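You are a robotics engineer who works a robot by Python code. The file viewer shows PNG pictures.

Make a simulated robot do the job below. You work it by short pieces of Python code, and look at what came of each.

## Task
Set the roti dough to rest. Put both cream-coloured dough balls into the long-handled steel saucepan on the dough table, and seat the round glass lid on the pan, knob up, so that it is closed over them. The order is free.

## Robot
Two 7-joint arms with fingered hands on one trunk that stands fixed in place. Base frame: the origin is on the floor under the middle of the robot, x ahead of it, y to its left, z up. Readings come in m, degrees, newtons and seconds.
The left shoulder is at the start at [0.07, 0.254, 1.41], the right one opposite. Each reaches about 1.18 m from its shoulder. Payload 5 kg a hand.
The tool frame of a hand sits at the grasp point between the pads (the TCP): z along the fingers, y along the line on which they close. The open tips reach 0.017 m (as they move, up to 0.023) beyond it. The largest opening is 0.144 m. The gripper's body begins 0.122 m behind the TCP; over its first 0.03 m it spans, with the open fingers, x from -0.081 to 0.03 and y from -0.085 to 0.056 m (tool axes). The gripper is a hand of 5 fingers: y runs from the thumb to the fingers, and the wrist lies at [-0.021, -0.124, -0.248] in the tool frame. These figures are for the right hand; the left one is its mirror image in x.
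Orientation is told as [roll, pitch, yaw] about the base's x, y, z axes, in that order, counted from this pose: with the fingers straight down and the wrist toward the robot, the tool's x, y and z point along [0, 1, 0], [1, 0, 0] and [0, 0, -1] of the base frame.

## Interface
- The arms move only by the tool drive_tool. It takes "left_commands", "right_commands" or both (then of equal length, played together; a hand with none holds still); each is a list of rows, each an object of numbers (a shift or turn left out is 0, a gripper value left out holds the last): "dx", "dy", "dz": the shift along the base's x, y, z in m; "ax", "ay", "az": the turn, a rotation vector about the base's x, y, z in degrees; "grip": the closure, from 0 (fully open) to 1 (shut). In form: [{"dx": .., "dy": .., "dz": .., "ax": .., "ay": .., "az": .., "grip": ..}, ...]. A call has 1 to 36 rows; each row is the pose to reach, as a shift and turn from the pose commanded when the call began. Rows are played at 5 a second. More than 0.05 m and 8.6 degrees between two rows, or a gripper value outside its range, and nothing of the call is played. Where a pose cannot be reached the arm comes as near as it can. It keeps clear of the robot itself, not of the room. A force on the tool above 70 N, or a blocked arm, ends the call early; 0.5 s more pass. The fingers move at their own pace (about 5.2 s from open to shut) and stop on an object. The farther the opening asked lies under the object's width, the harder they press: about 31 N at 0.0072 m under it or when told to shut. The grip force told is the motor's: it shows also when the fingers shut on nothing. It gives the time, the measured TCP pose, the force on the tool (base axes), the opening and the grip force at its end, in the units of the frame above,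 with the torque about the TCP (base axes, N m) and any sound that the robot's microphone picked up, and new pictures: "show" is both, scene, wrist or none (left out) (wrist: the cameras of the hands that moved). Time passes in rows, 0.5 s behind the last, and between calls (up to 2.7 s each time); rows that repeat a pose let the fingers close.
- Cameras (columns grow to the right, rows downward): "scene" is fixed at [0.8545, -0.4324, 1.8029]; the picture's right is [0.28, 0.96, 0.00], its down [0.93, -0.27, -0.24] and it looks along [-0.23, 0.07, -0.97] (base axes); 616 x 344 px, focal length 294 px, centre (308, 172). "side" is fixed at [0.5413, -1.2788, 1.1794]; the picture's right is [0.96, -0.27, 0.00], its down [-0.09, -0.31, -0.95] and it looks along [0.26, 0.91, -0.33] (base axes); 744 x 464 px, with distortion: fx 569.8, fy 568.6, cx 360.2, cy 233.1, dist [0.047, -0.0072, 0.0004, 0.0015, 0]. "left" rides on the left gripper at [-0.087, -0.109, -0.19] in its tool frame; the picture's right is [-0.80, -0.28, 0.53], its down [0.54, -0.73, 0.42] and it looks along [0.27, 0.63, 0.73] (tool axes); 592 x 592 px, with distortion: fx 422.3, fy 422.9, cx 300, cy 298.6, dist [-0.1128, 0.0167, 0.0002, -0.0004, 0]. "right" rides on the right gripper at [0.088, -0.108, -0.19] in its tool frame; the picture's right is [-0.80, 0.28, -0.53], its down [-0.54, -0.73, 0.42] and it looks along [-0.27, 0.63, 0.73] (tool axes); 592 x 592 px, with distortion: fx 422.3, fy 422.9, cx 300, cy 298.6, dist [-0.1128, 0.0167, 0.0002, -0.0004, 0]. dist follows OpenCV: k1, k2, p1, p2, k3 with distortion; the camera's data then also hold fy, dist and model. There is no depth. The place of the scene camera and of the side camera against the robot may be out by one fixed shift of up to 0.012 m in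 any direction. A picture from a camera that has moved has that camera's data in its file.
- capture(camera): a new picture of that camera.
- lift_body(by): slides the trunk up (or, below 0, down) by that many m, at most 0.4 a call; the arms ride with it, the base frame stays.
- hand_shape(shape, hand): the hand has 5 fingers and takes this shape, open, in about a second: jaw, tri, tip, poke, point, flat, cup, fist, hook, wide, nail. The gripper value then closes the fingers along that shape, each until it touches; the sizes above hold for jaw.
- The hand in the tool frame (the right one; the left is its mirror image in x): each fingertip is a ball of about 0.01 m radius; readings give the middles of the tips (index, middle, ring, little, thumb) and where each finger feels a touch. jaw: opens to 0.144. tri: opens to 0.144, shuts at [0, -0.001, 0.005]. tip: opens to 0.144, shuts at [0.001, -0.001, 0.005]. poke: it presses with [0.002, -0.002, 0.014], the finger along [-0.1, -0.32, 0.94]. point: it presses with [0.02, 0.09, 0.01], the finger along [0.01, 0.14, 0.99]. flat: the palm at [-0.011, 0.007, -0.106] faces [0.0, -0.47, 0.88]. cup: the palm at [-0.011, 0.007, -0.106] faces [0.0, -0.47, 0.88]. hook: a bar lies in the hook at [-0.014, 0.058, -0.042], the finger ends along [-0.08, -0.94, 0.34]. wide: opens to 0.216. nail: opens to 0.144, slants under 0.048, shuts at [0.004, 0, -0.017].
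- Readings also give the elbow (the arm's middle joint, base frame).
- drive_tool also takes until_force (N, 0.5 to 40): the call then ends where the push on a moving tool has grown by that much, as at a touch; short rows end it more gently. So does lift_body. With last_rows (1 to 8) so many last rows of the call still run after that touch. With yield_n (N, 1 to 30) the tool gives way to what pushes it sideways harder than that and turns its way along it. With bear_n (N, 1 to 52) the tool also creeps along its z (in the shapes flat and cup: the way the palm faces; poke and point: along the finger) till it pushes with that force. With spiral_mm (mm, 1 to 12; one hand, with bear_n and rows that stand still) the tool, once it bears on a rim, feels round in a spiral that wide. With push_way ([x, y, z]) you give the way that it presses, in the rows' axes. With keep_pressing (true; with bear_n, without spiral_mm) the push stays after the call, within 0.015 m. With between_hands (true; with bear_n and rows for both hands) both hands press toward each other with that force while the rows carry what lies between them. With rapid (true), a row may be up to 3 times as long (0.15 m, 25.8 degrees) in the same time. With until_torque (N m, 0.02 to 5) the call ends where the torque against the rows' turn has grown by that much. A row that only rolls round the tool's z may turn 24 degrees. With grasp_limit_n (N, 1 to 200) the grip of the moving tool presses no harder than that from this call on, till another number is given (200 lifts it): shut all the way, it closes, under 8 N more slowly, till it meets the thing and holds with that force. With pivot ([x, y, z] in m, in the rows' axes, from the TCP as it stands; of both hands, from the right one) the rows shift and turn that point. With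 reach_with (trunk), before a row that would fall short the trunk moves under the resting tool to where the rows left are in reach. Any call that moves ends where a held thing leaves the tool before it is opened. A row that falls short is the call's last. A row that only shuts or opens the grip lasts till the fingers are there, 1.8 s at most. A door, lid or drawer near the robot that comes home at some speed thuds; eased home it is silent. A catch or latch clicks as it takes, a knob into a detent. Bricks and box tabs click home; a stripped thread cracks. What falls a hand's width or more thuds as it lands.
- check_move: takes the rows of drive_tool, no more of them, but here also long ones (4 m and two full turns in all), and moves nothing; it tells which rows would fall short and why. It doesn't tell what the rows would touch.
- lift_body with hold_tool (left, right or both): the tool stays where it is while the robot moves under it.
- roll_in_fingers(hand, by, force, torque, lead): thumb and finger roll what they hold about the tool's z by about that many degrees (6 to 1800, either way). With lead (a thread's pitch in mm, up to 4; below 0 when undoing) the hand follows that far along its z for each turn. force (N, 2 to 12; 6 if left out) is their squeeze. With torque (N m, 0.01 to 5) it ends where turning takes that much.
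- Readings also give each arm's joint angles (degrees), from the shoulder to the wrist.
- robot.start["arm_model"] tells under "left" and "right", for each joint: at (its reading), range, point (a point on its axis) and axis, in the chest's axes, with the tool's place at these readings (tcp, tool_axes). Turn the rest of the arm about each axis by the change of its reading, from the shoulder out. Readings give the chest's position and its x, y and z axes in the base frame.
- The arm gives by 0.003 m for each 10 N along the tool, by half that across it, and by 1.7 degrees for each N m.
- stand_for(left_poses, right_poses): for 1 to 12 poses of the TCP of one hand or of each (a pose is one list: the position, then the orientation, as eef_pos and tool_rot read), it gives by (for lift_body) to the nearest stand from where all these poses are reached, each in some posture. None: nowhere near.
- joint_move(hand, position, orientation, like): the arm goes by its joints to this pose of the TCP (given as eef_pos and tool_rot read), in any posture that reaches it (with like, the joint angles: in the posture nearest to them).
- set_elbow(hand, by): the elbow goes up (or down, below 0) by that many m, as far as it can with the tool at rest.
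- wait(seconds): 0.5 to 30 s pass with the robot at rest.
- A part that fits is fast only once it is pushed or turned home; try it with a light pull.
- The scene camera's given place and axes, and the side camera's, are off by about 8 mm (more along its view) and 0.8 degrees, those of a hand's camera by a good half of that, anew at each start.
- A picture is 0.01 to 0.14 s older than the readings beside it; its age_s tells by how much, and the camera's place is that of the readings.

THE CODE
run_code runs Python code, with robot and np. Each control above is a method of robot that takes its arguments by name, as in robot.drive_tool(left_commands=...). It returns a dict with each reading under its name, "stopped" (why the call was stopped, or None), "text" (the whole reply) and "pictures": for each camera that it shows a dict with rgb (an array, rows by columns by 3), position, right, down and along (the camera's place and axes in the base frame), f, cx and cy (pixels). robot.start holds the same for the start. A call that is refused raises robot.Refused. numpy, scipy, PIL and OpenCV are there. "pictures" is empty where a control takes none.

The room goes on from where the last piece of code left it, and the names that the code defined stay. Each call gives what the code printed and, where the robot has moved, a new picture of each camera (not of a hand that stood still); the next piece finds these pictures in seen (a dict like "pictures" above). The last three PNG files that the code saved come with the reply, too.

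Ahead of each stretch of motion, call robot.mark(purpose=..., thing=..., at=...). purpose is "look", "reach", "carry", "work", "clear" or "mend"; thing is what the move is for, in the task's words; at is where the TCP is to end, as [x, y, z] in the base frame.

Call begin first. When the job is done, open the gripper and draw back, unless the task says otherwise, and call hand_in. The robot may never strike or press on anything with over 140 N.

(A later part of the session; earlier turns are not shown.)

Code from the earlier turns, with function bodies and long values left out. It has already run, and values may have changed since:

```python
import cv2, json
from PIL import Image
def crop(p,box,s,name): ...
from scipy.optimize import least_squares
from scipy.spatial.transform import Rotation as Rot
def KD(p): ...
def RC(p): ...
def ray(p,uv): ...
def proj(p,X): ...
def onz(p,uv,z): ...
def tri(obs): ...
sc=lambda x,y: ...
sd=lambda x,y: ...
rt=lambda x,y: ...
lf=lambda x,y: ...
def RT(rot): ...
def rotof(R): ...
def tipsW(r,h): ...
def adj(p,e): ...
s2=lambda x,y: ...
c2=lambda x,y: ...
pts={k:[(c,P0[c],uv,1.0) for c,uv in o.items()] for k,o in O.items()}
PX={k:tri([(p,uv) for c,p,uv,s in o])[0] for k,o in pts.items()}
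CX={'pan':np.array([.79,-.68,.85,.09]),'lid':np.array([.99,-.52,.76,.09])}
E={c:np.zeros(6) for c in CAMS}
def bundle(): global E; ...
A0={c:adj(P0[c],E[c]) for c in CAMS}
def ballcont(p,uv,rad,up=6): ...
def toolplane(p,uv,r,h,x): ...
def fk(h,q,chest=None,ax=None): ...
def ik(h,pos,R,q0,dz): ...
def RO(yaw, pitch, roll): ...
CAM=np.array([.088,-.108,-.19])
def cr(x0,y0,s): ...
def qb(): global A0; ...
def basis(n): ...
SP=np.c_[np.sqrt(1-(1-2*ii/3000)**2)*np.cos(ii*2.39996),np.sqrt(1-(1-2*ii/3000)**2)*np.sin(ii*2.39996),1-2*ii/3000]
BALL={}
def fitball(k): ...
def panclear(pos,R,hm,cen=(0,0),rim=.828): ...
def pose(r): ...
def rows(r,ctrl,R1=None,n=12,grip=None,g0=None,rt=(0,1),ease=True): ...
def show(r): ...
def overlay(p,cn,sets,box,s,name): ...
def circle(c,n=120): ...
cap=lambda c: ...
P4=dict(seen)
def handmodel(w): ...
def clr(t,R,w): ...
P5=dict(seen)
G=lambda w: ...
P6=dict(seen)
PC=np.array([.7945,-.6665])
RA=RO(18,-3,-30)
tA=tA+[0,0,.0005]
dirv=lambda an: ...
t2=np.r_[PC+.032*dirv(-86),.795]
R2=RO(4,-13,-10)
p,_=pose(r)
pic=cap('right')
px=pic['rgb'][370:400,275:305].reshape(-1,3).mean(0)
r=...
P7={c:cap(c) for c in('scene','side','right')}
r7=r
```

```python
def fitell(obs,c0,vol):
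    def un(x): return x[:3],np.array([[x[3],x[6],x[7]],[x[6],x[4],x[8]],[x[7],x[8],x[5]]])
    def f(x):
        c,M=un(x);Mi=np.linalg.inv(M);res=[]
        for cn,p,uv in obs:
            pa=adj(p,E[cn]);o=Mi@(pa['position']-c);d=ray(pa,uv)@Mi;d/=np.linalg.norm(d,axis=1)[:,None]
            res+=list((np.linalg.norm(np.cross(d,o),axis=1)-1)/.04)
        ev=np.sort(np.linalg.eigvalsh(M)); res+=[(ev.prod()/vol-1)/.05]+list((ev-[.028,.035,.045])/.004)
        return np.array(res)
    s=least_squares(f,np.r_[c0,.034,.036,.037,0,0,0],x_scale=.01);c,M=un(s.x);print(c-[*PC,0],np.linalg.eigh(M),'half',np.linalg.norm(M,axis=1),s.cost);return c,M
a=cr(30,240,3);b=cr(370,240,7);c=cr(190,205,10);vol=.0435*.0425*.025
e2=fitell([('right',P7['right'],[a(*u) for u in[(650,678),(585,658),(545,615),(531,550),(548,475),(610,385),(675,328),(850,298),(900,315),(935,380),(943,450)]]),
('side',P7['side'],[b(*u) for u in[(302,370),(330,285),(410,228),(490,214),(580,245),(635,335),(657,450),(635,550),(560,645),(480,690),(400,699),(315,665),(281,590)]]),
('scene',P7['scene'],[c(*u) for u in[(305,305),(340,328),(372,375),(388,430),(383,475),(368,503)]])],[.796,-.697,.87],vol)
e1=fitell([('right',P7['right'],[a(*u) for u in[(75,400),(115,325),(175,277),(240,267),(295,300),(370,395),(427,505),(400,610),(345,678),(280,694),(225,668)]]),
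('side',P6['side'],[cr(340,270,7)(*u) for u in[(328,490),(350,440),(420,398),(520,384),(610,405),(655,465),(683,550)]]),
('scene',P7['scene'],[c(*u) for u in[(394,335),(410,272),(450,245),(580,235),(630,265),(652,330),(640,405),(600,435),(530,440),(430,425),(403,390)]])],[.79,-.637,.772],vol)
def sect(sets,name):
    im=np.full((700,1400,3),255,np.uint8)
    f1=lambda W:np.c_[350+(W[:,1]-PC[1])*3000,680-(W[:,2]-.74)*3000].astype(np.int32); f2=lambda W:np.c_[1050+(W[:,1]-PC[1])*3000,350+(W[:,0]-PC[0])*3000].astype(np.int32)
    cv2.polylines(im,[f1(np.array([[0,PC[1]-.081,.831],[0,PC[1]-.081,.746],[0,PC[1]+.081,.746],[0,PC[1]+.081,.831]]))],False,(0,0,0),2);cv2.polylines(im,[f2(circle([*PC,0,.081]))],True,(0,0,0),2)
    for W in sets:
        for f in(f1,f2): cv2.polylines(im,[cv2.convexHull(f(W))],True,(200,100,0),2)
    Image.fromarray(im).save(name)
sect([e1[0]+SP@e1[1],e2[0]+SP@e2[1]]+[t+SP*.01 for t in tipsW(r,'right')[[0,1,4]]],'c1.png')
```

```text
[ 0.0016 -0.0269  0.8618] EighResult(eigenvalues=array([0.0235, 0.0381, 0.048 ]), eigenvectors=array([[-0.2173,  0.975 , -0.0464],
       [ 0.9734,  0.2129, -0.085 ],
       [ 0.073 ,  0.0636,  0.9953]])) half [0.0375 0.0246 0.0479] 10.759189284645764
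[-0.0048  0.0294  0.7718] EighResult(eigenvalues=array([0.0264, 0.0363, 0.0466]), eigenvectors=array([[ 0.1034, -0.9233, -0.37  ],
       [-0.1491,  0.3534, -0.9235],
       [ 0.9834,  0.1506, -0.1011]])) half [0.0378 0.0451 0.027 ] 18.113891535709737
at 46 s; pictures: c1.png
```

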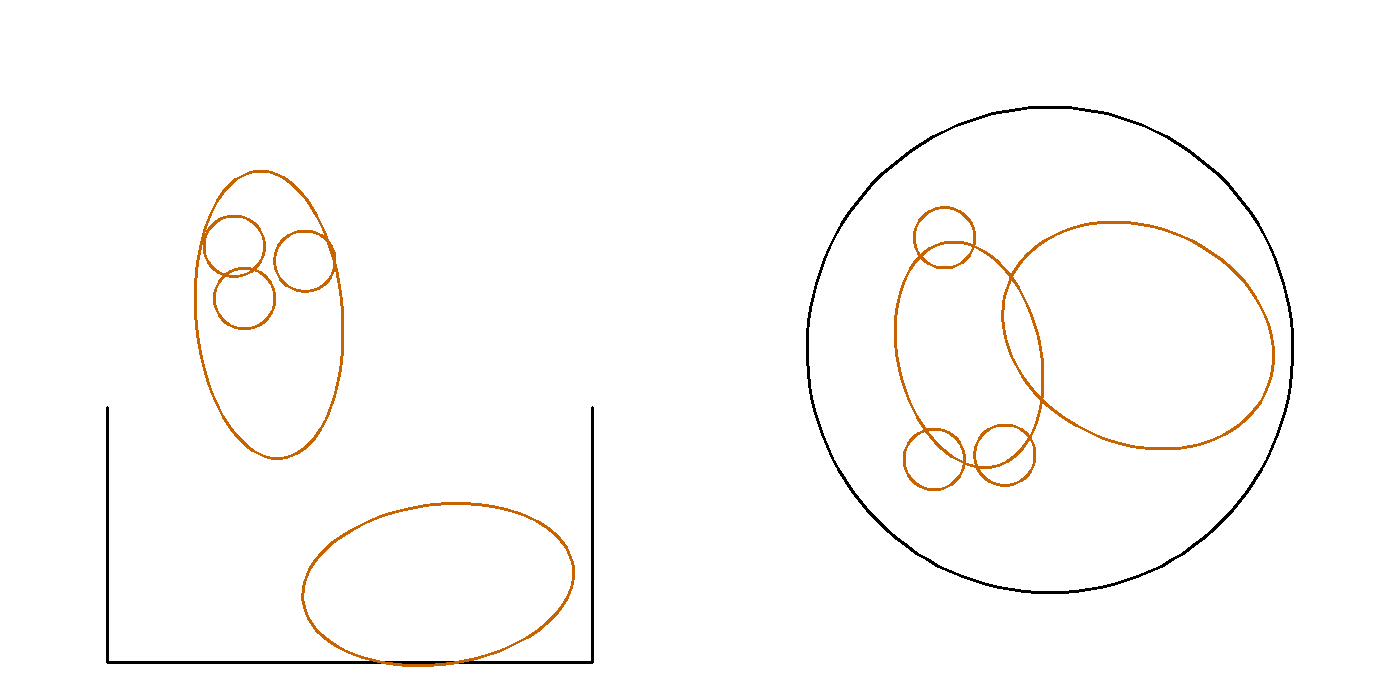

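```python
p7,R7=pose(r7); B2=(e2[0]+SP@e2[1]-p7)@R7
hA,hB=np.array([.612,-.485,.84]),np.array([.73,-.60,.825])
for yw,pi,ro,off in[(6,-8,-38,(.002,-.034)),(6,-8,-38,(.0,-.036)),(6,-10,-38,(.003,-.036)),(10,-9,-38,(.004,-.036))]:
    R2=RO(yw,pi,ro);t2=np.r_[PC+off,.803];cm=t2+R2@CAM
    print(yw,pi,ro,off,clr(t2,R2,.05),clr(t2,R2,.07),clr(t2,R2,.08),cm,min(np.linalg.norm(hA+(hB-hA)*s-cm) for s in np.linspace(0,1,20)))
sect([e1[0]+SP@e1[1],t2+B2@R2.T]+[t2+R2@t+SP*.01 for t in np.array(r['right_fingertips'])[[0,1,4]]],'c1.png')
rw=rows(r,[[p7[0],p7[1]+.002,.85],t2+[0,.004,.02],t2],R2,n=12,rt=(0.05,.85))
print(robot.check_move(right_commands=rw)['text'])
for d in rw:
    t=p7+[d['dx'],d['dy'],d['dz']];R=Rot.from_rotvec([d['ax'],d['ay'],d['az']],degrees=True).as_matrix()@R7;W=t+B2@R.T
    print(t,min(clr(t,R,.05).values()),np.linalg.norm(W[:,:2]-PC,axis=1).max().round(4),W[:,2].min().round(4),np.linalg.norm((W-e1[0])@np.linalg.inv(e1[1]),axis=1).min().round(2))
```

```text
6 -8 -38 (0.002, -0.034) {'th': 0.0079, 'idx': 0.02, 'mid': 0.0108, 'ring': 0.0455, 'lit': 0.06} {'th': 0.0051, 'idx': 0.0168, 'mid': 0.005, 'ring': 0.0455, 'lit': 0.06} {'th': 0.003, 'idx': 0.0157, 'mid': 0.002, 'ring': 0.0455, 'lit': 0.06} [ 0.6454 -0.5395  0.8852] 0.05314701857945279
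6 -8 -38 (0.0, -0.036) {'th': 0.0057, 'idx': 0.0224, 'mid': 0.0116, 'ring': 0.0454, 'lit': 0.0584} {'th': 0.0025, 'idx': 0.0192, 'mid': 0.0061, 'ring': 0.0454, 'lit': 0.0584} {'th': 0.0004, 'idx': 0.0175, 'mid': 0.0031, 'ring': 0.0454, 'lit': 0.0584} [ 0.6434 -0.5415  0.8852] 0.05404760428168266
6 -10 -38 (0.003, -0.036) {'th': 0.0061, 'idx': 0.0209, 'mid': 0.0101, 'ring': 0.0455, 'lit': 0.0578} {'th': 0.0038, 'idx': 0.0174, 'mid': 0.0046, 'ring': 0.0455, 'lit': 0.0578} {'th': 0.0013, 'idx': 0.0155, 'mid': 0.0016, 'ring': 0.0455, 'lit': 0.0578} [ 0.6408 -0.545   0.8815] 0.0523122741846953
10 -9 -38 (0.004, -0.036) {'th': 0.0059, 'idx': 0.0219, 'mid': 0.0108, 'ring': 0.0453, 'lit': 0.058} {'th': 0.0031, 'idx': 0.0183, 'mid': 0.0053, 'ring': 0.0453, 'lit': 0.058} {'th': 0.0011, 'idx': 0.0165, 'mid': 0.0023, 'ring': 0.0453, 'lit': 0.058} [ 0.6339 -0.5544  0.8834] 0.05989237506490785
max step 0.0099 4.5
every row is in reach
right fingertips at the last pose, as now bent (base frame): [[0.831, -0.688, 0.795], [0.835, -0.707, 0.81], [0.773, -0.688, 0.886], [0.772, -0.696, 0.903], [0.761, -0.717, 0.795]]
[ 0.7961 -0.697   0.8782] 0.037 0.0537 0.8121 2.06
[ 0.7961 -0.6967  0.8734] 0.0337 0.0538 0.8071 1.93
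[ 0.7963 -0.6965  0.8662] 0.0293 0.0544 0.7997 1.75
[ 0.7965 -0.6965  0.8573] 0.0248 0.0556 0.7908 1.58
[ 0.7969 -0.6969  0.8476] 0.021 0.0575 0.7814 1.45
[ 0.7973 -0.6976  0.8377] 0.0171 0.06 0.772 1.37
[ 0.7977 -0.6985  0.8283] 0.013 0.0631 0.7634 1.32
[ 0.7981 -0.6996  0.8199] 0.0106 0.0662 0.7559 1.28
[ 0.7983 -0.7007  0.8129] 0.0091 0.0689 0.7496 1.25
[ 0.7985 -0.7016  0.8076] 0.0075 0.0706 0.7447 1.22
[ 0.7985 -0.7023  0.8042] 0.0064 0.0713 0.7413 1.2
[ 0.7985 -0.7025  0.803 ] 0.0059 0.0715 0.7401 1.19
at 46 s; pictures: scene, side, c1.png
```

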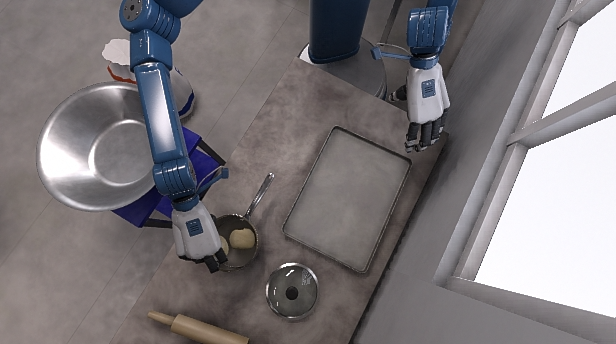

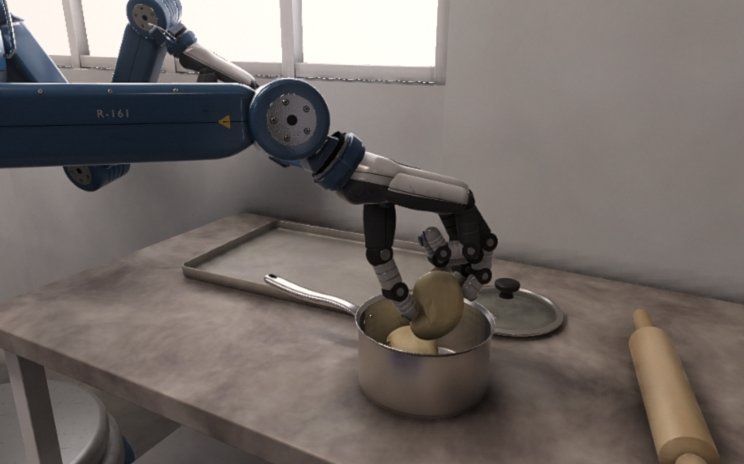

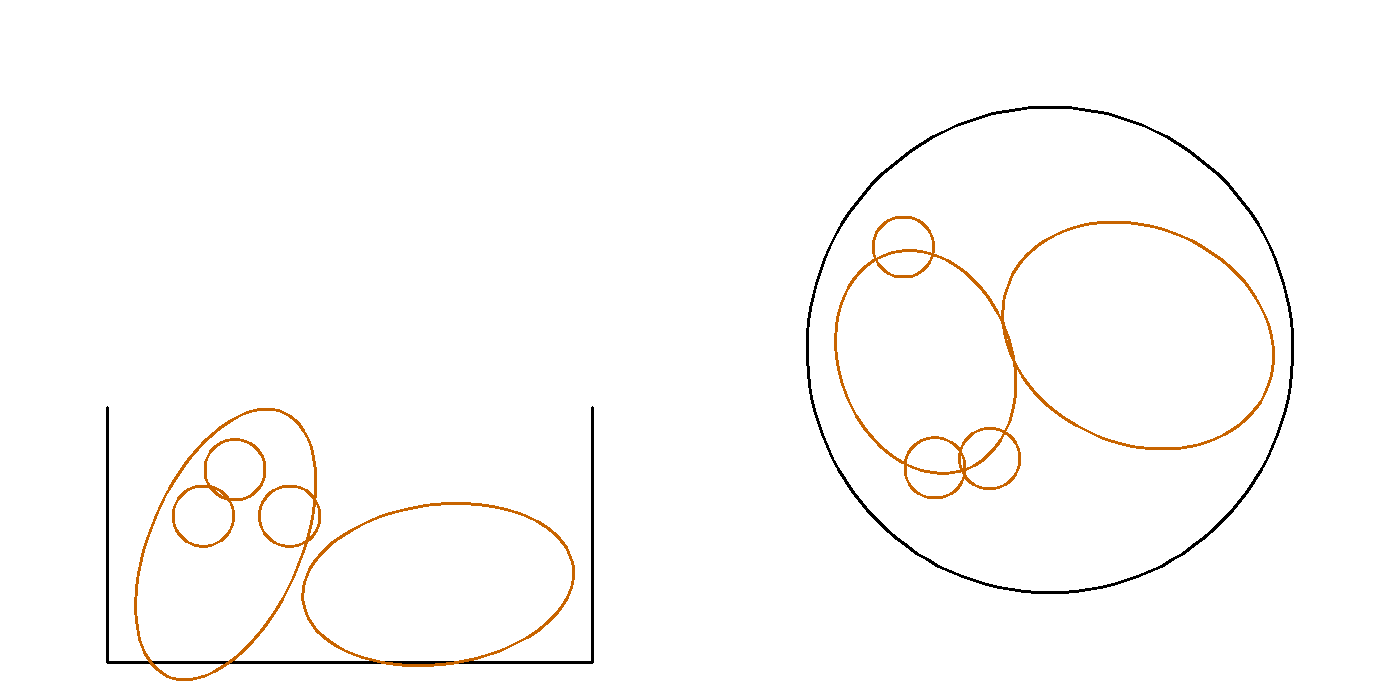

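```python
R2=RO(13,-8,-40); tm=np.r_[PC+[.006,-.040],.811]; t2=np.r_[PC+[.003,-.027],.798]
rw=rows(r,[[p7[0],p7[1],.855],tm+[0,0,.02],tm],R2,n=11,rt=(0.1,1))
for s,zf in((.15,.3),(.45,.6),(.8,.87),(1,1)):
    t=tm+(t2-tm)*[s,s,zf]-p7; rw.append({**rw[10],'dx':float(t[0]),'dy':float(t[1]),'dz':float(t[2])})
ok=True
for d in rw:
    t=p7+[d['dx'],d['dy'],d['dz']];R=Rot.from_rotvec([d['ax'],d['ay'],d['az']],degrees=True).as_matrix()@R7;W=t+B2@R.T;cm=t+R@CAM
    c1=min(clr(t,R,.05).values());c2_=min(np.linalg.norm(hA+(hB-hA)*s-cm) for s in np.linspace(0,1,20)); ok&=(c1>.003)&(c2_>.048)
    print(t,c1,np.linalg.norm(W[:,:2]-PC,axis=1).max().round(4),W[:,2].min().round(4),round(c2_,3))
ck=robot.check_move(right_commands=rw)['text'];print(ck,ok)
if ok and ck.startswith('every row'):
    robot.mark(purpose='carry',thing='second dough ball',at=t2.tolist())
    r=robot.drive_tool(right_commands=rw); show(r)
    overlay(cap('side'),'side',[tipsW(r,'right'),circle([*PC,.831,.0897])],(250,160,520,420),5,'c2.png')
    overlay(cap('scene'),'scene',[tipsW(r,'right'),circle([*PC,.831,.0897])],(170,180,290,290),9,'c1.png')
```

```text
max step 0.0097 4.7
[ 0.7961 -0.6971  0.8783] 0.0369 0.0538 0.8121 0.198
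[ 0.7962 -0.6973  0.8735] 0.0336 0.0541 0.8073 0.192
[ 0.7965 -0.6979  0.8664] 0.0288 0.0552 0.8 0.181
[ 0.7971 -0.6991  0.8578] 0.0236 0.0572 0.7913 0.165
[ 0.7979 -0.7008  0.8484] 0.019 0.0602 0.782 0.147
[ 0.7987 -0.7028  0.8389] 0.0149 0.0639 0.7729 0.127
[ 0.7995 -0.7045  0.83  ] 0.0112 0.068 0.7648 0.109
[ 0.8001 -0.7057  0.8223] 0.0083 0.0718 0.7581 0.092
[ 0.8004 -0.7063  0.8163] 0.0065 0.0747 0.7531 0.079
[ 0.8005 -0.7065  0.8124] 0.0065 0.0765 0.7499 0.071
[ 0.8005 -0.7065  0.811 ] 0.0065 0.0771 0.7488 0.068
[ 0.8001 -0.7046  0.8071] 0.0066 0.0752 0.7449 0.064
[ 0.7992 -0.7006  0.8032] 0.0061 0.0713 0.741 0.06
[ 0.7981 -0.6961  0.7997] 0.0048 0.0669 0.7375 0.055
[ 0.7975 -0.6935  0.798 ] 0.0036 0.0644 0.7358 0.053
every row is in reach
right fingertips at the last pose, as now bent (base frame): [[0.829, -0.678, 0.789], [0.834, -0.696, 0.805], [0.772, -0.677, 0.88], [0.771, -0.684, 0.898], [0.76, -0.71, 0.791]] True
clock: 49.0
right_eef_pos: [0.7982, -0.6937, 0.7989]
right_tool_rot: [-40.4, -6.1, 18.7]
right_wrist_force: [-0.5, 0.6, 0.9]
right_moment: [-0.04, -0.01, 0.01]
right_width: 0.0508
right_grip_force: 0.8
right_shape: tri
right_fingertips: [[0.0131, 0.034, 0.0058], [-0.011, 0.034, 0.005], [-0.0352, -0.0101, -0.0798], [-0.0519, -0.0104, -0.0883], [0.0004, -0.0411, 0.0039]]
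right_joint angles: [17.7, 56.8, -24.7, 85.0, 17.6, -37.4, 0.9]
right_elbow: [0.1827, -0.637, 1.0528]
right joints allow a turn about the tool's z of: [210.0, -190.0]
trunk travel left (down, up): [-0.398, 0.542]
chest position: [0.0053, -0.004, 1.2996]
at 49 s; pictures: scene, right, side, c2.png, c1.png
```

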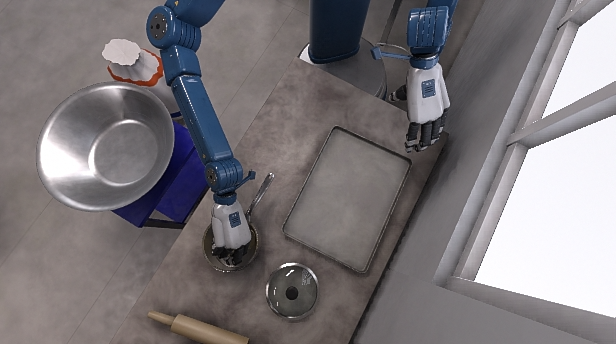

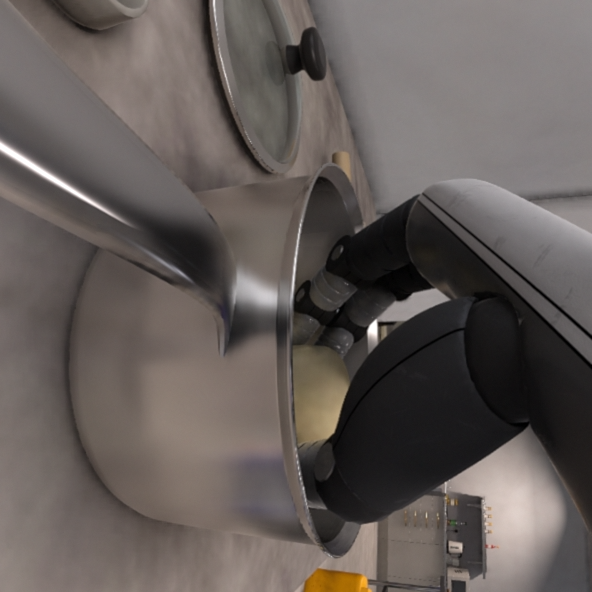

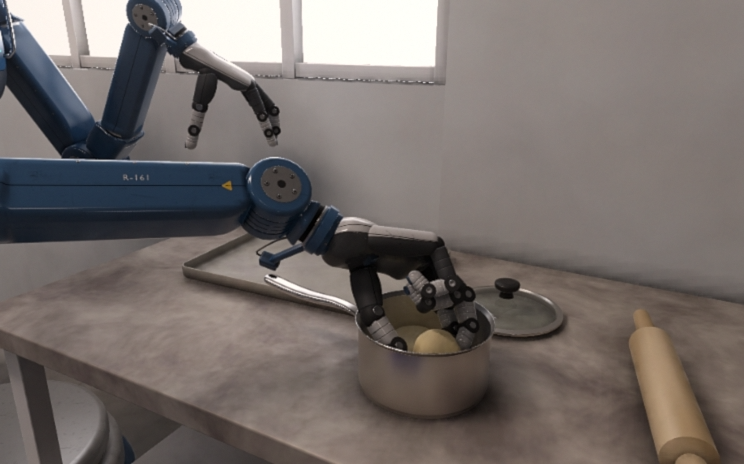

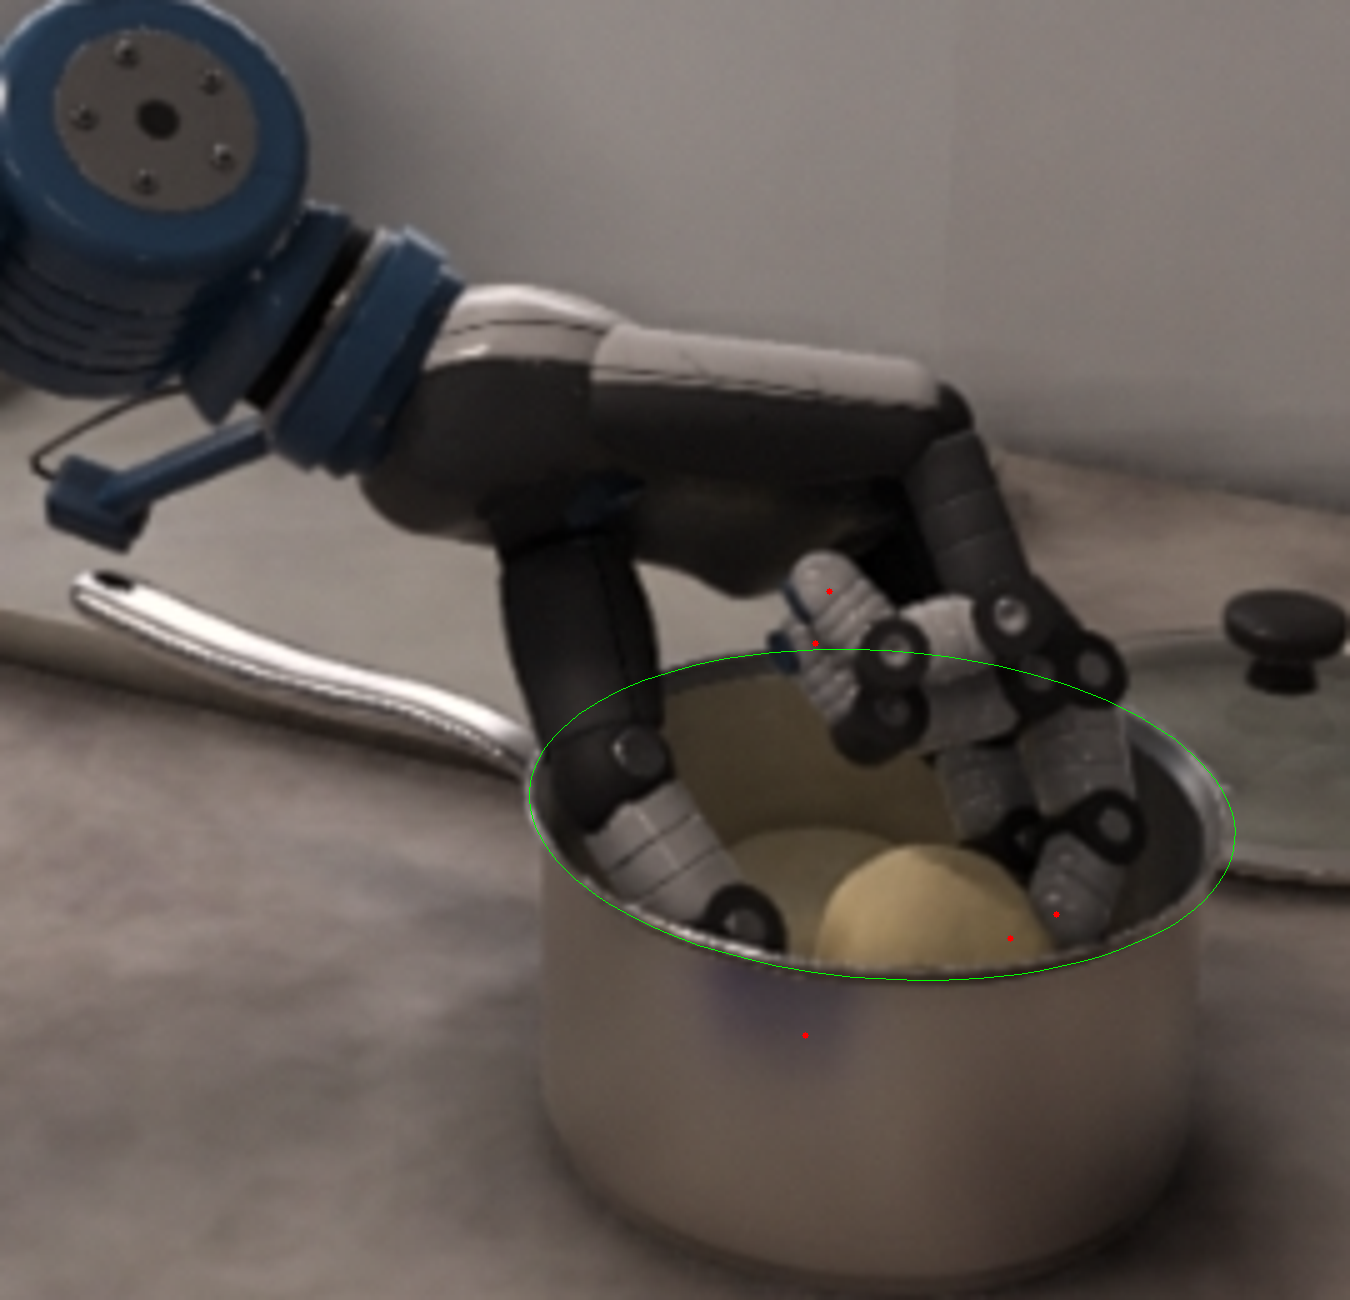

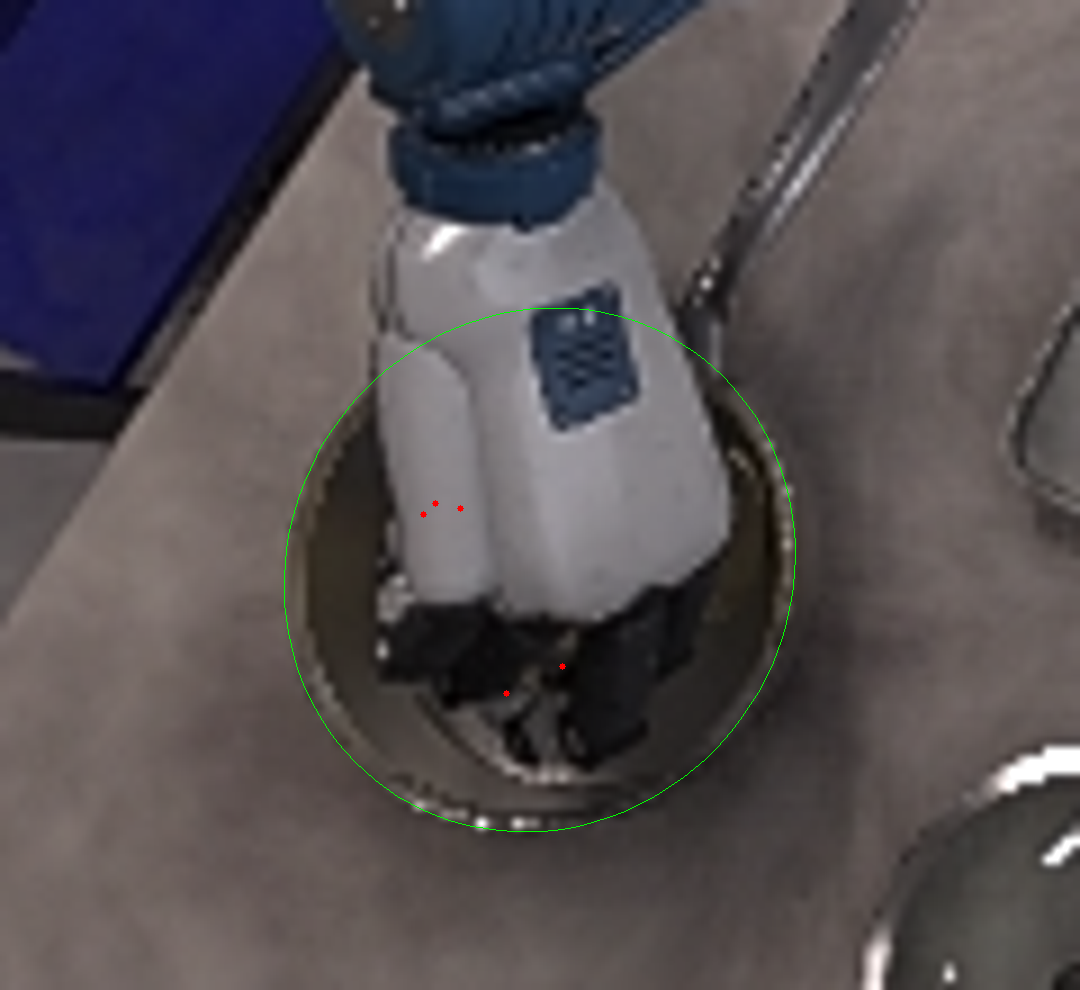

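```python
P8=dict(seen); r8=r; p,R=pose(r)
d=ray(A0['side'],cr(250,160,5)(930,843));o=A0['side']['position']
for y in(-.675,-.685,-.695): print(o+d*(y-o[1])/d[1])
ty=R[:,1].copy();ty[2]=0;ty/=np.linalg.norm(ty); tx=np.array([-ty[1],ty[0],0])
for dz,sx in((0,0),(.005,.002),(.01,.004),(.02,.008),(.03,.012),(.045,.016)):
    for w in(.072,.08,.088,.096):
        print(dz,w,max((min(clr(p+[0,0,dz]+tx*sx+ty*s,R,w).values()),round(float(s),3)) for s in np.arange(-.004,.008,.001)),end=' | ')
    print()
```

```text
[ 0.8061 -0.675   0.8201]
[ 0.8016 -0.685   0.826 ]
[ 0.7972 -0.695   0.8319]
0 0.072 (0.0054, 0.003) | 0 0.08 (0.0036, 0.002) | 0 0.088 (0.0017, 0.001) | 0 0.096 (-0.0002, 0.001) | 
0.005 0.072 (0.0067, 0.003) | 0.005 0.08 (0.0049, 0.002) | 0.005 0.088 (0.0027, 0.001) | 0.005 0.096 (0.0005, 0.001) | 
0.01 0.072 (0.0081, 0.003) | 0.01 0.08 (0.006, 0.003) | 0.01 0.088 (0.0038, 0.002) | 0.01 0.096 (0.0018, 0.002) | 
0.02 0.072 (0.0117, 0.004) | 0.02 0.08 (0.0098, 0.004) | 0.02 0.088 (0.0078, 0.004) | 0.02 0.096 (0.0055, 0.004) | 
0.03 0.072 (0.0162, 0.006) | 0.03 0.08 (0.0144, 0.006) | 0.03 0.088 (0.0122, 0.006) | 0.03 0.096 (0.0093, 0.007) | 
0.045 0.072 (0.0219, 0.005) | 0.045 0.08 (0.0198, 0.007) | 0.045 0.088 (0.0166, 0.007) | 0.045 0.096 (0.0128, 0.007) |
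at 49 s; pictures: none, as the robot has not moved
```

```python
seq=[(0,0,.001,.058),(0,0,.002,.064),(0,0,.002,.07),(0,0,.002,.076),(.002,.001,.002,.076),(.006,.002,.002,.08),(.012,.004,.003,.085),(.021,.007,.004,.09),(.033,.011,.005,.093),(.048,.016,.007,.093),(.063,.021,.009,.093),(.076,.026,.011,.093),(.085,.03,.013,.093),(.089,.032,.015,.093)]
rw=[]
for dz,sx,sy,w in seq:
    v=tx*sx+ty*sy; rw.append(dict(dx=float(v[0]),dy=float(v[1]),dz=dz,grip=G(w)))
robot.mark(purpose='clear',thing='second dough ball',at=(p+v+[0,0,.089]).tolist())
r=robot.drive_tool(right_commands=rw); show(r)
overlay(cap('side'),'side',[circle([*PC,.831,.0897])],(330,250,520,420),6,'c2.png')
crop(P8['right'],(190,0,370,190),6,'c1.png'); crop(P7['right'],(15,90,215,260),6,'c3.png')
```

```text
clock: 53.2
right_eef_pos: [0.8019, -0.6607, 0.8867]
right_tool_rot: [-40.3, -6.2, 18.6]
right_wrist_force: [-0.4, 0.4, 0.4]
right_moment: [0.04, 0.04, -0.03]
right_width: 0.0946
right_grip_force: 0.0
right_shape: tri
right_fingertips: [[0.0129, 0.0572, 0.0055], [-0.0117, 0.0573, 0.0054], [-0.0356, -0.0095, -0.0778], [-0.0515, -0.012, -0.0866], [-0.0006, -0.0578, 0.0038]]
right_joint angles: [21.4, 60.4, -24.8, 94.3, 21.4, -47.4, 1.3]
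right_elbow: [0.186, -0.6532, 1.0853]
right joints allow a turn about the tool's z of: [220.0, -190.0]
trunk travel left (down, up): [-0.398, 0.542]
chest position: [0.0055, -0.004, 1.3001]
at 53 s; pictures: scene, right, side, c2.png, c1.png, c3.png
```

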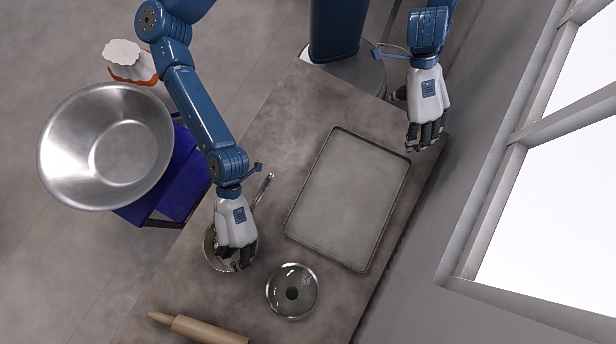

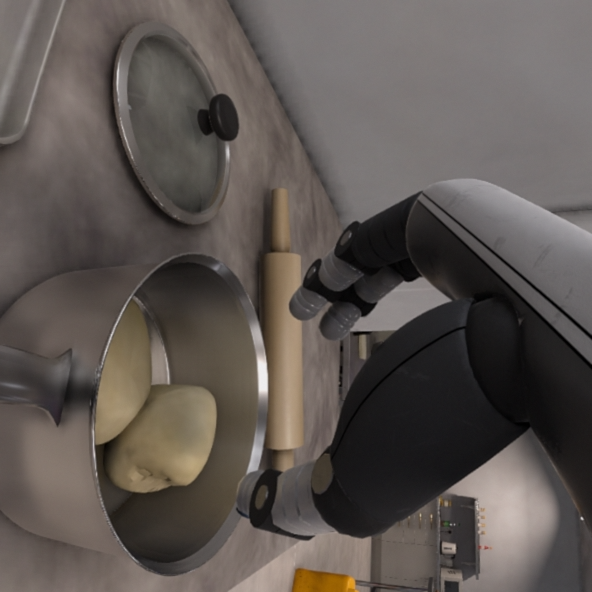

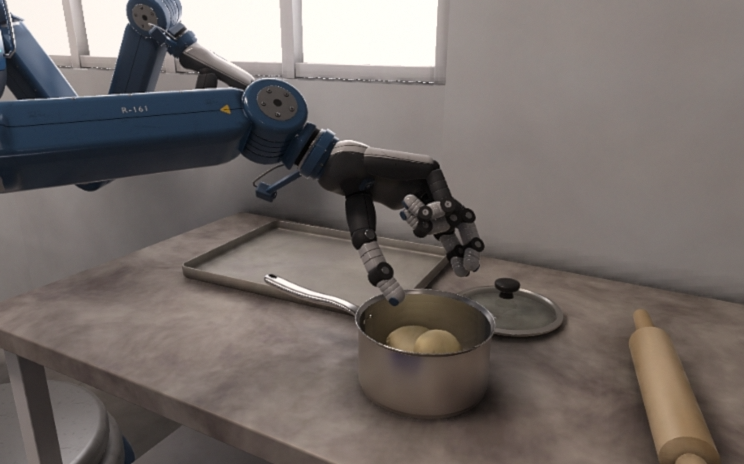

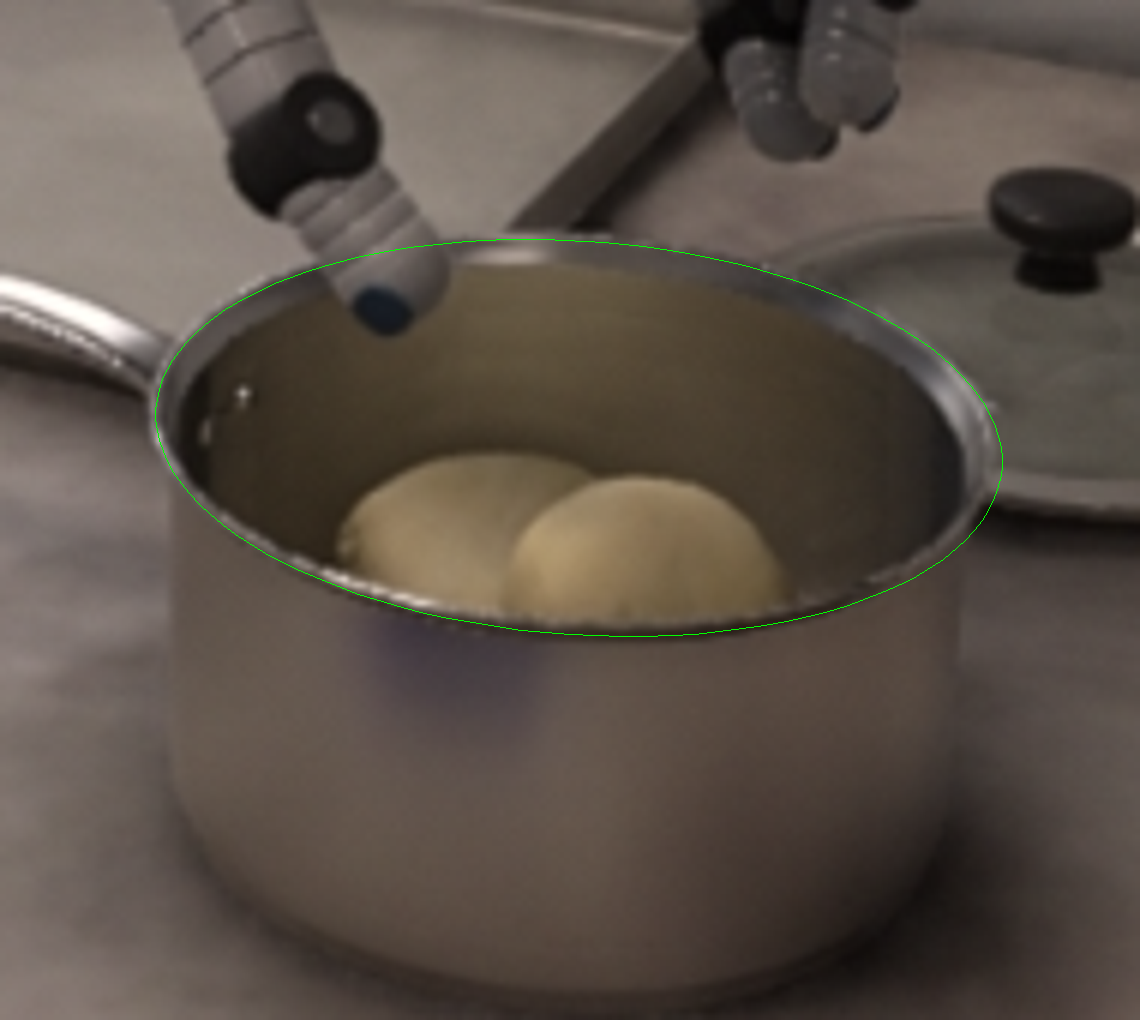

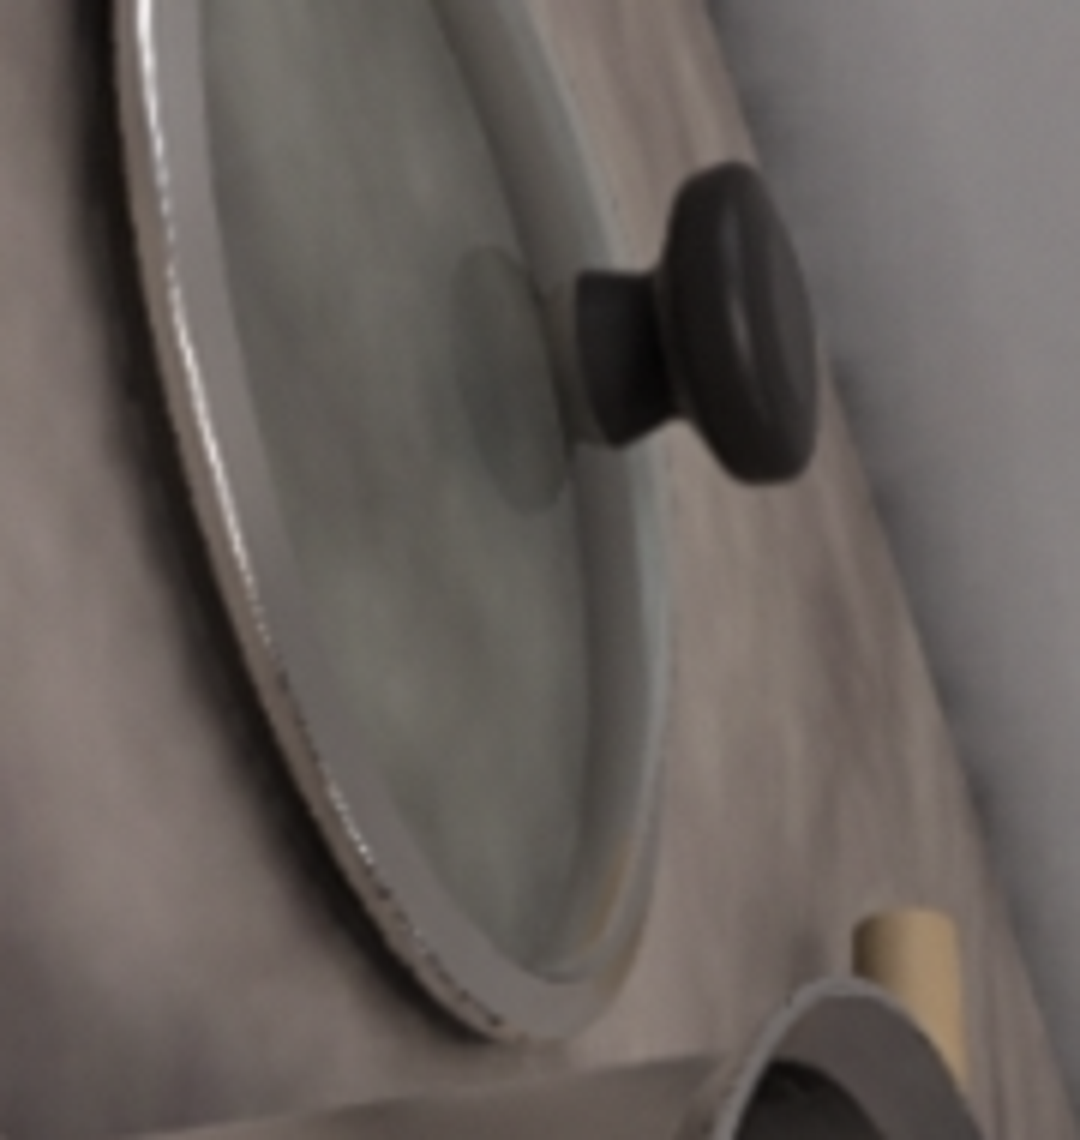

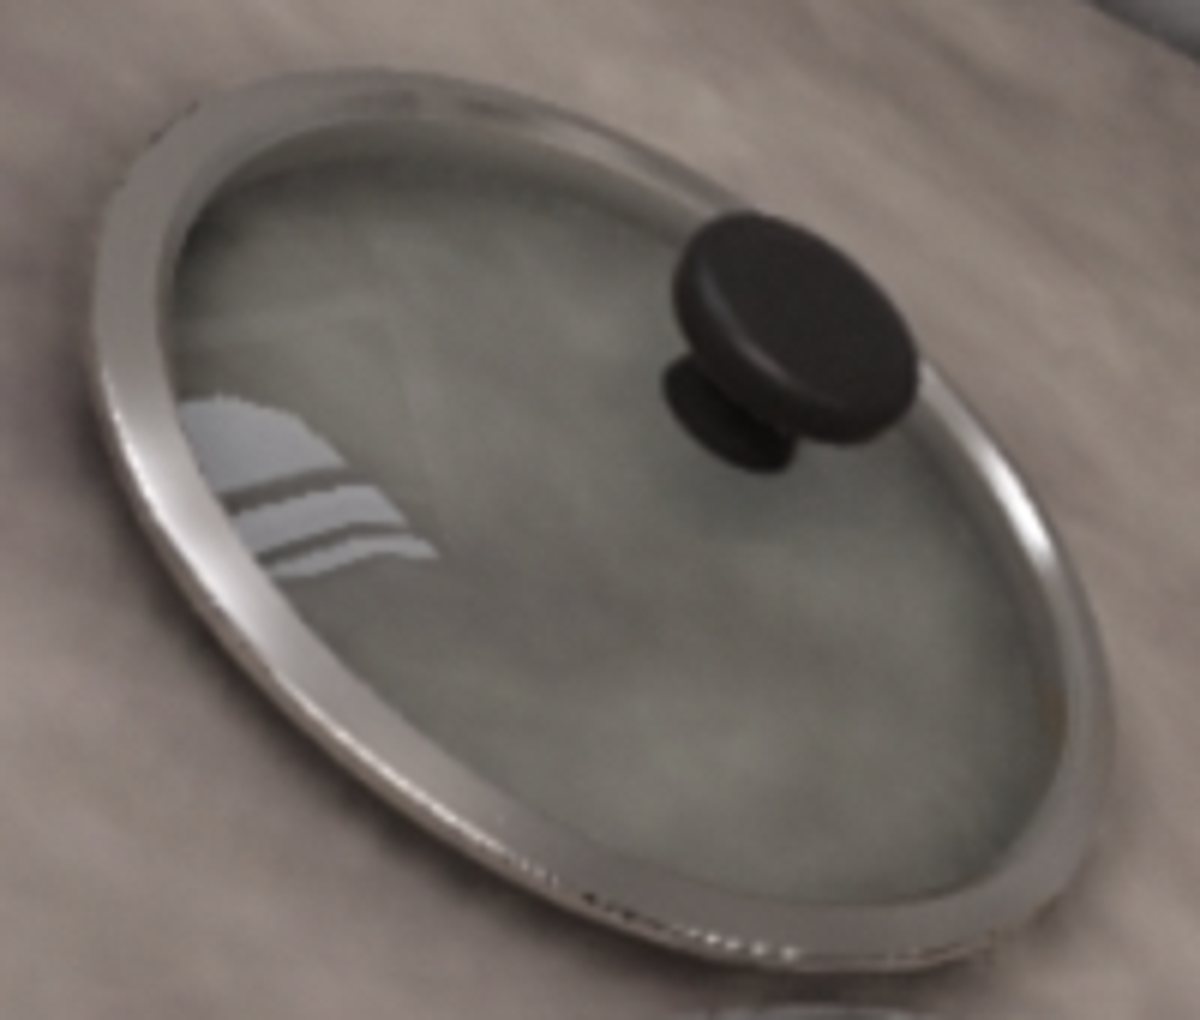

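```python
P9=dict(seen); r9=r
print('top (upper bound)',tri([(A0['side'],cr(330,250,6)(645,475)),(adj(P9['right'],E['right']),(216.5,415))]))
pts['knob']+=[('right',P4['right'],cr(40,170,6)(765,268),2),('right',P6['right'],cr(30,160,6)(721,276),2),('right',P7['right'],cr(15,90,6)(796,327),2),('right',P8['right'],cr(190,0,6)(743,322),2),('right',P5['right'],(190,116.5),2),('right',P9['right'],(223.5,117),2)]
L=qb(); print('\n'.join(l for l in L if l.startswith('knob')))
K=PX['knob']; pa=adj(P8['right'],E['right']); n=K-pa['position'];n[2]=0;n/=np.linalg.norm(n); sdv=np.array([-n[1],n[0],0])
for nm,u in[('edge',(728,161)),('edge',(765,485)),('edge lo',(690,180)),('edge lo',(735,478)),('edge hi',(752,170)),('edge hi',(803,472)),('neck',(650,270)),('neck',(680,418)),('foot',(585,270)),('foot',(615,447))]:
    d=ray(pa,cr(190,0,6)(*u));X=pa['position']+d*((K-pa['position'])@n)/(d@n);print(nm,round((X-K)@sdv,4),round(X[2],4))
q=np.array(r['right_joint angles'])
for o in[(-20,0,0),(-15,-3,0),(-15,-6,0),(0,-3,0)]:
    for pos in([.997,-.519,.79],[.997,-.519,.85],[.794,-.666,.88]):
        qq,e,J=ik('right',np.array(pos),RO(*o),q,-.11);print(o,pos,qq.round(),round(e,1))
```

```text
top (upper bound) (array([ 0.8043, -0.6842,  0.8249]), [array([ 0.2, -0.3]), array([-0.6,  0.4])])
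scene [ 0.0012 -0.0003  0.0125] [ 0.8533 -0.2177  0.6045]
side [-0.0044  0.0038 -0.0022] [0.0639 0.2339 0.2156]
right [-0.003  -0.0024 -0.0002] [ 0.1573 -0.086   0.0918]
left [ 0.0018 -0.0048  0.0011] [-0.0085 -0.3644 -0.2717]
ballA [ 0.7569 -0.3325  0.7625] [0.0019 0.0038 0.0028]
ballB [ 0.7654 -0.1828  0.7641] [0.0015 0.0016 0.0023]
knob [ 0.9978 -0.5186  0.7914] [0.0019 0.0011 0.0014]
hole [ 0.6196 -0.4904  0.8379] [0.0013 0.0014 0.0018]
tray1 [ 0.7995 -0.5036  0.762 ] [0.0023 0.0016 0.002 ]
tray2 [ 1.005  -0.2775  0.7627] [0.0021 0.0019 0.0018]
tray3 [0.6864 0.0118 0.762 ] [0.0015 0.0023 0.0019]
tray4 [ 0.4805 -0.2173  0.7621] [0.0024 0.004  0.002 ]
pan [ 0.7936 -0.6637  0.8304  0.0897] [0.0011 0.0008 0.001  0.0003]
lid [ 0.9989 -0.5192  0.7469  0.0904] [0.0017 0.0012 0.0013 0.0004]
knob scene [ 0.2 -0.2]
knob side [-0.2  0.8]
knob right [-0.   0.2]
knob left [-0.3  0.6]
knob right [ 0.2 -0.3]
knob right [-0.3  1.7]
knob right [-0.4 -0.7]
knob right [0.7 1.6]
knob right [ 2.3 -0.5]
knob right [0.8 0.5]
knob right [ 1.7 -1.6]
knob [ 0.9978 -0.5186  0.7914] [0.0019 0.0011 0.0014]
edge 0.0197 0.7914
edge -0.0208 0.7883
edge lo 0.0185 0.7859
edge lo -0.0191 0.7844
edge hi 0.018 0.7943
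edge hi -0.0201 0.7939
neck 0.0089 0.7782
neck -0.0101 0.7784
foot 0.0108 0.7694
foot -0.012 0.7685
(-20, 0, 0) [0.997, -0.519, 0.79] [ 56.  24. -24.  35.  23. -52.  17.] 0.0
(-20, 0, 0) [0.997, -0.519, 0.85] [ 56.  26. -24.  43.  23. -59.  19.] 0.0
(-20, 0, 0) [0.794, -0.666, 0.88] [ 28.  50. -10.  80.  38. -69.  20.] 0.0
(-15, -3, 0) [0.997, -0.519, 0.79] [ 53.  25. -24.  40.  26. -50.  12.] 0.0
(-15, -3, 0) [0.997, -0.519, 0.85] [ 54.  28. -24.  47.  26. -57.  14.] 0.0
(-15, -3, 0) [0.794, -0.666, 0.88] [ 26.  52. -11.  81.  43. -63.  16.] 0.0
(-15, -6, 0) [0.997, -0.519, 0.79] [ 50.  27. -24.  44.  25. -48.  15.] 0.0
(-15, -6, 0) [0.997, -0.519, 0.85] [ 51.  29. -25.  51.  26. -54.  17.] 0.0
(-15, -6, 0) [0.794, -0.666, 0.88] [ 24.  53. -11.  83.  42. -59.  18.] 0.0
(0, -3, 0) [0.997, -0.519, 0.79] [ 55.  25. -21.  33.  41. -48. -14.] 0.0
(0, -3, 0) [0.997, -0.519, 0.85] [ 55.  28. -22.  42.  40. -54.  -9.] 0.0
(0, -3, 0) [0.794, -0.666, 0.88] [ 28.  55. -14.  76.  58. -59.  -4.] 0.0
at 53 s; pictures: none, as the robot has not moved
```

```python
RL=RO(-17,-1.5,0); K=np.array([.998,-.5187,.7825]); tL=K-RL@[0,.001,.005]; preL=tL+[-.003,0,.05]
p,_=pose(r)
rw=rows(r,[[.88,-.60,.915],[.99,-.525,.89],preL],RL,n=15,grip=G(.066),rt=(0,.95))
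ck=robot.check_move(right_commands=rw)['text'];print(ck)
if ck.startswith('every row'):
    robot.mark(purpose='reach',thing='glass lid',at=tL.tolist())
    r=robot.drive_tool(right_commands=rw); show(r); print(preL)
    kn=circle([*K[:2],.79,.02])
    overlay(cap('right'),'right',[kn,circle(CX['lid']),tipsW(r,'right')],(100,240,450,592),3,'c1.png')
    overlay(cap('side'),'side',[kn,tipsW(r,'right'),circle([*PC,.8305,.0897])],(340,190,590,420),5,'c2.png')
    overlay(cap('scene'),'scene',[circle([*PC,.8305,.0897])],(185,195,285,290),10,'c3.png')
```

```text
max step 0.0297 5.4
every row is in reach
right fingertips at the last pose, as now bent (base frame): [[1.052, -0.521, 0.833], [1.045, -0.545, 0.833], [0.972, -0.547, 0.916], [0.965, -0.561, 0.925], [0.938, -0.5, 0.833]]
clock: 56.6
right_eef_pos: [0.9944, -0.5164, 0.8373]
right_tool_rot: [-0.1, -1.3, -16.8]
right_wrist_force: [-0.4, 0.4, -0.3]
right_moment: [-0.02, 0.01, -0.02]
right_width: 0.0671
right_grip_force: 0.1
right_shape: tri
right_fingertips: [[0.0133, 0.0434, 0.0061], [-0.013, 0.0448, 0.0065], [-0.0356, -0.0096, -0.0794], [-0.0516, -0.0114, -0.0882], [-0.0006, -0.0453, 0.0038]]
right_joint angles: [53.0, 26.9, -22.2, 47.7, 23.9, -58.9, 15.9]
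right_elbow: [0.4275, -0.4575, 1.0698]
right joints allow a turn about the tool's z of: [50.0, -40.0]
trunk travel left (down, up): [-0.398, 0.542]
chest position: [0.008, -0.0028, 1.301]
[ 0.9939 -0.5184  0.8375]
at 57 s; pictures: scene, right, side, c1.png, c2.png, c3.png
```

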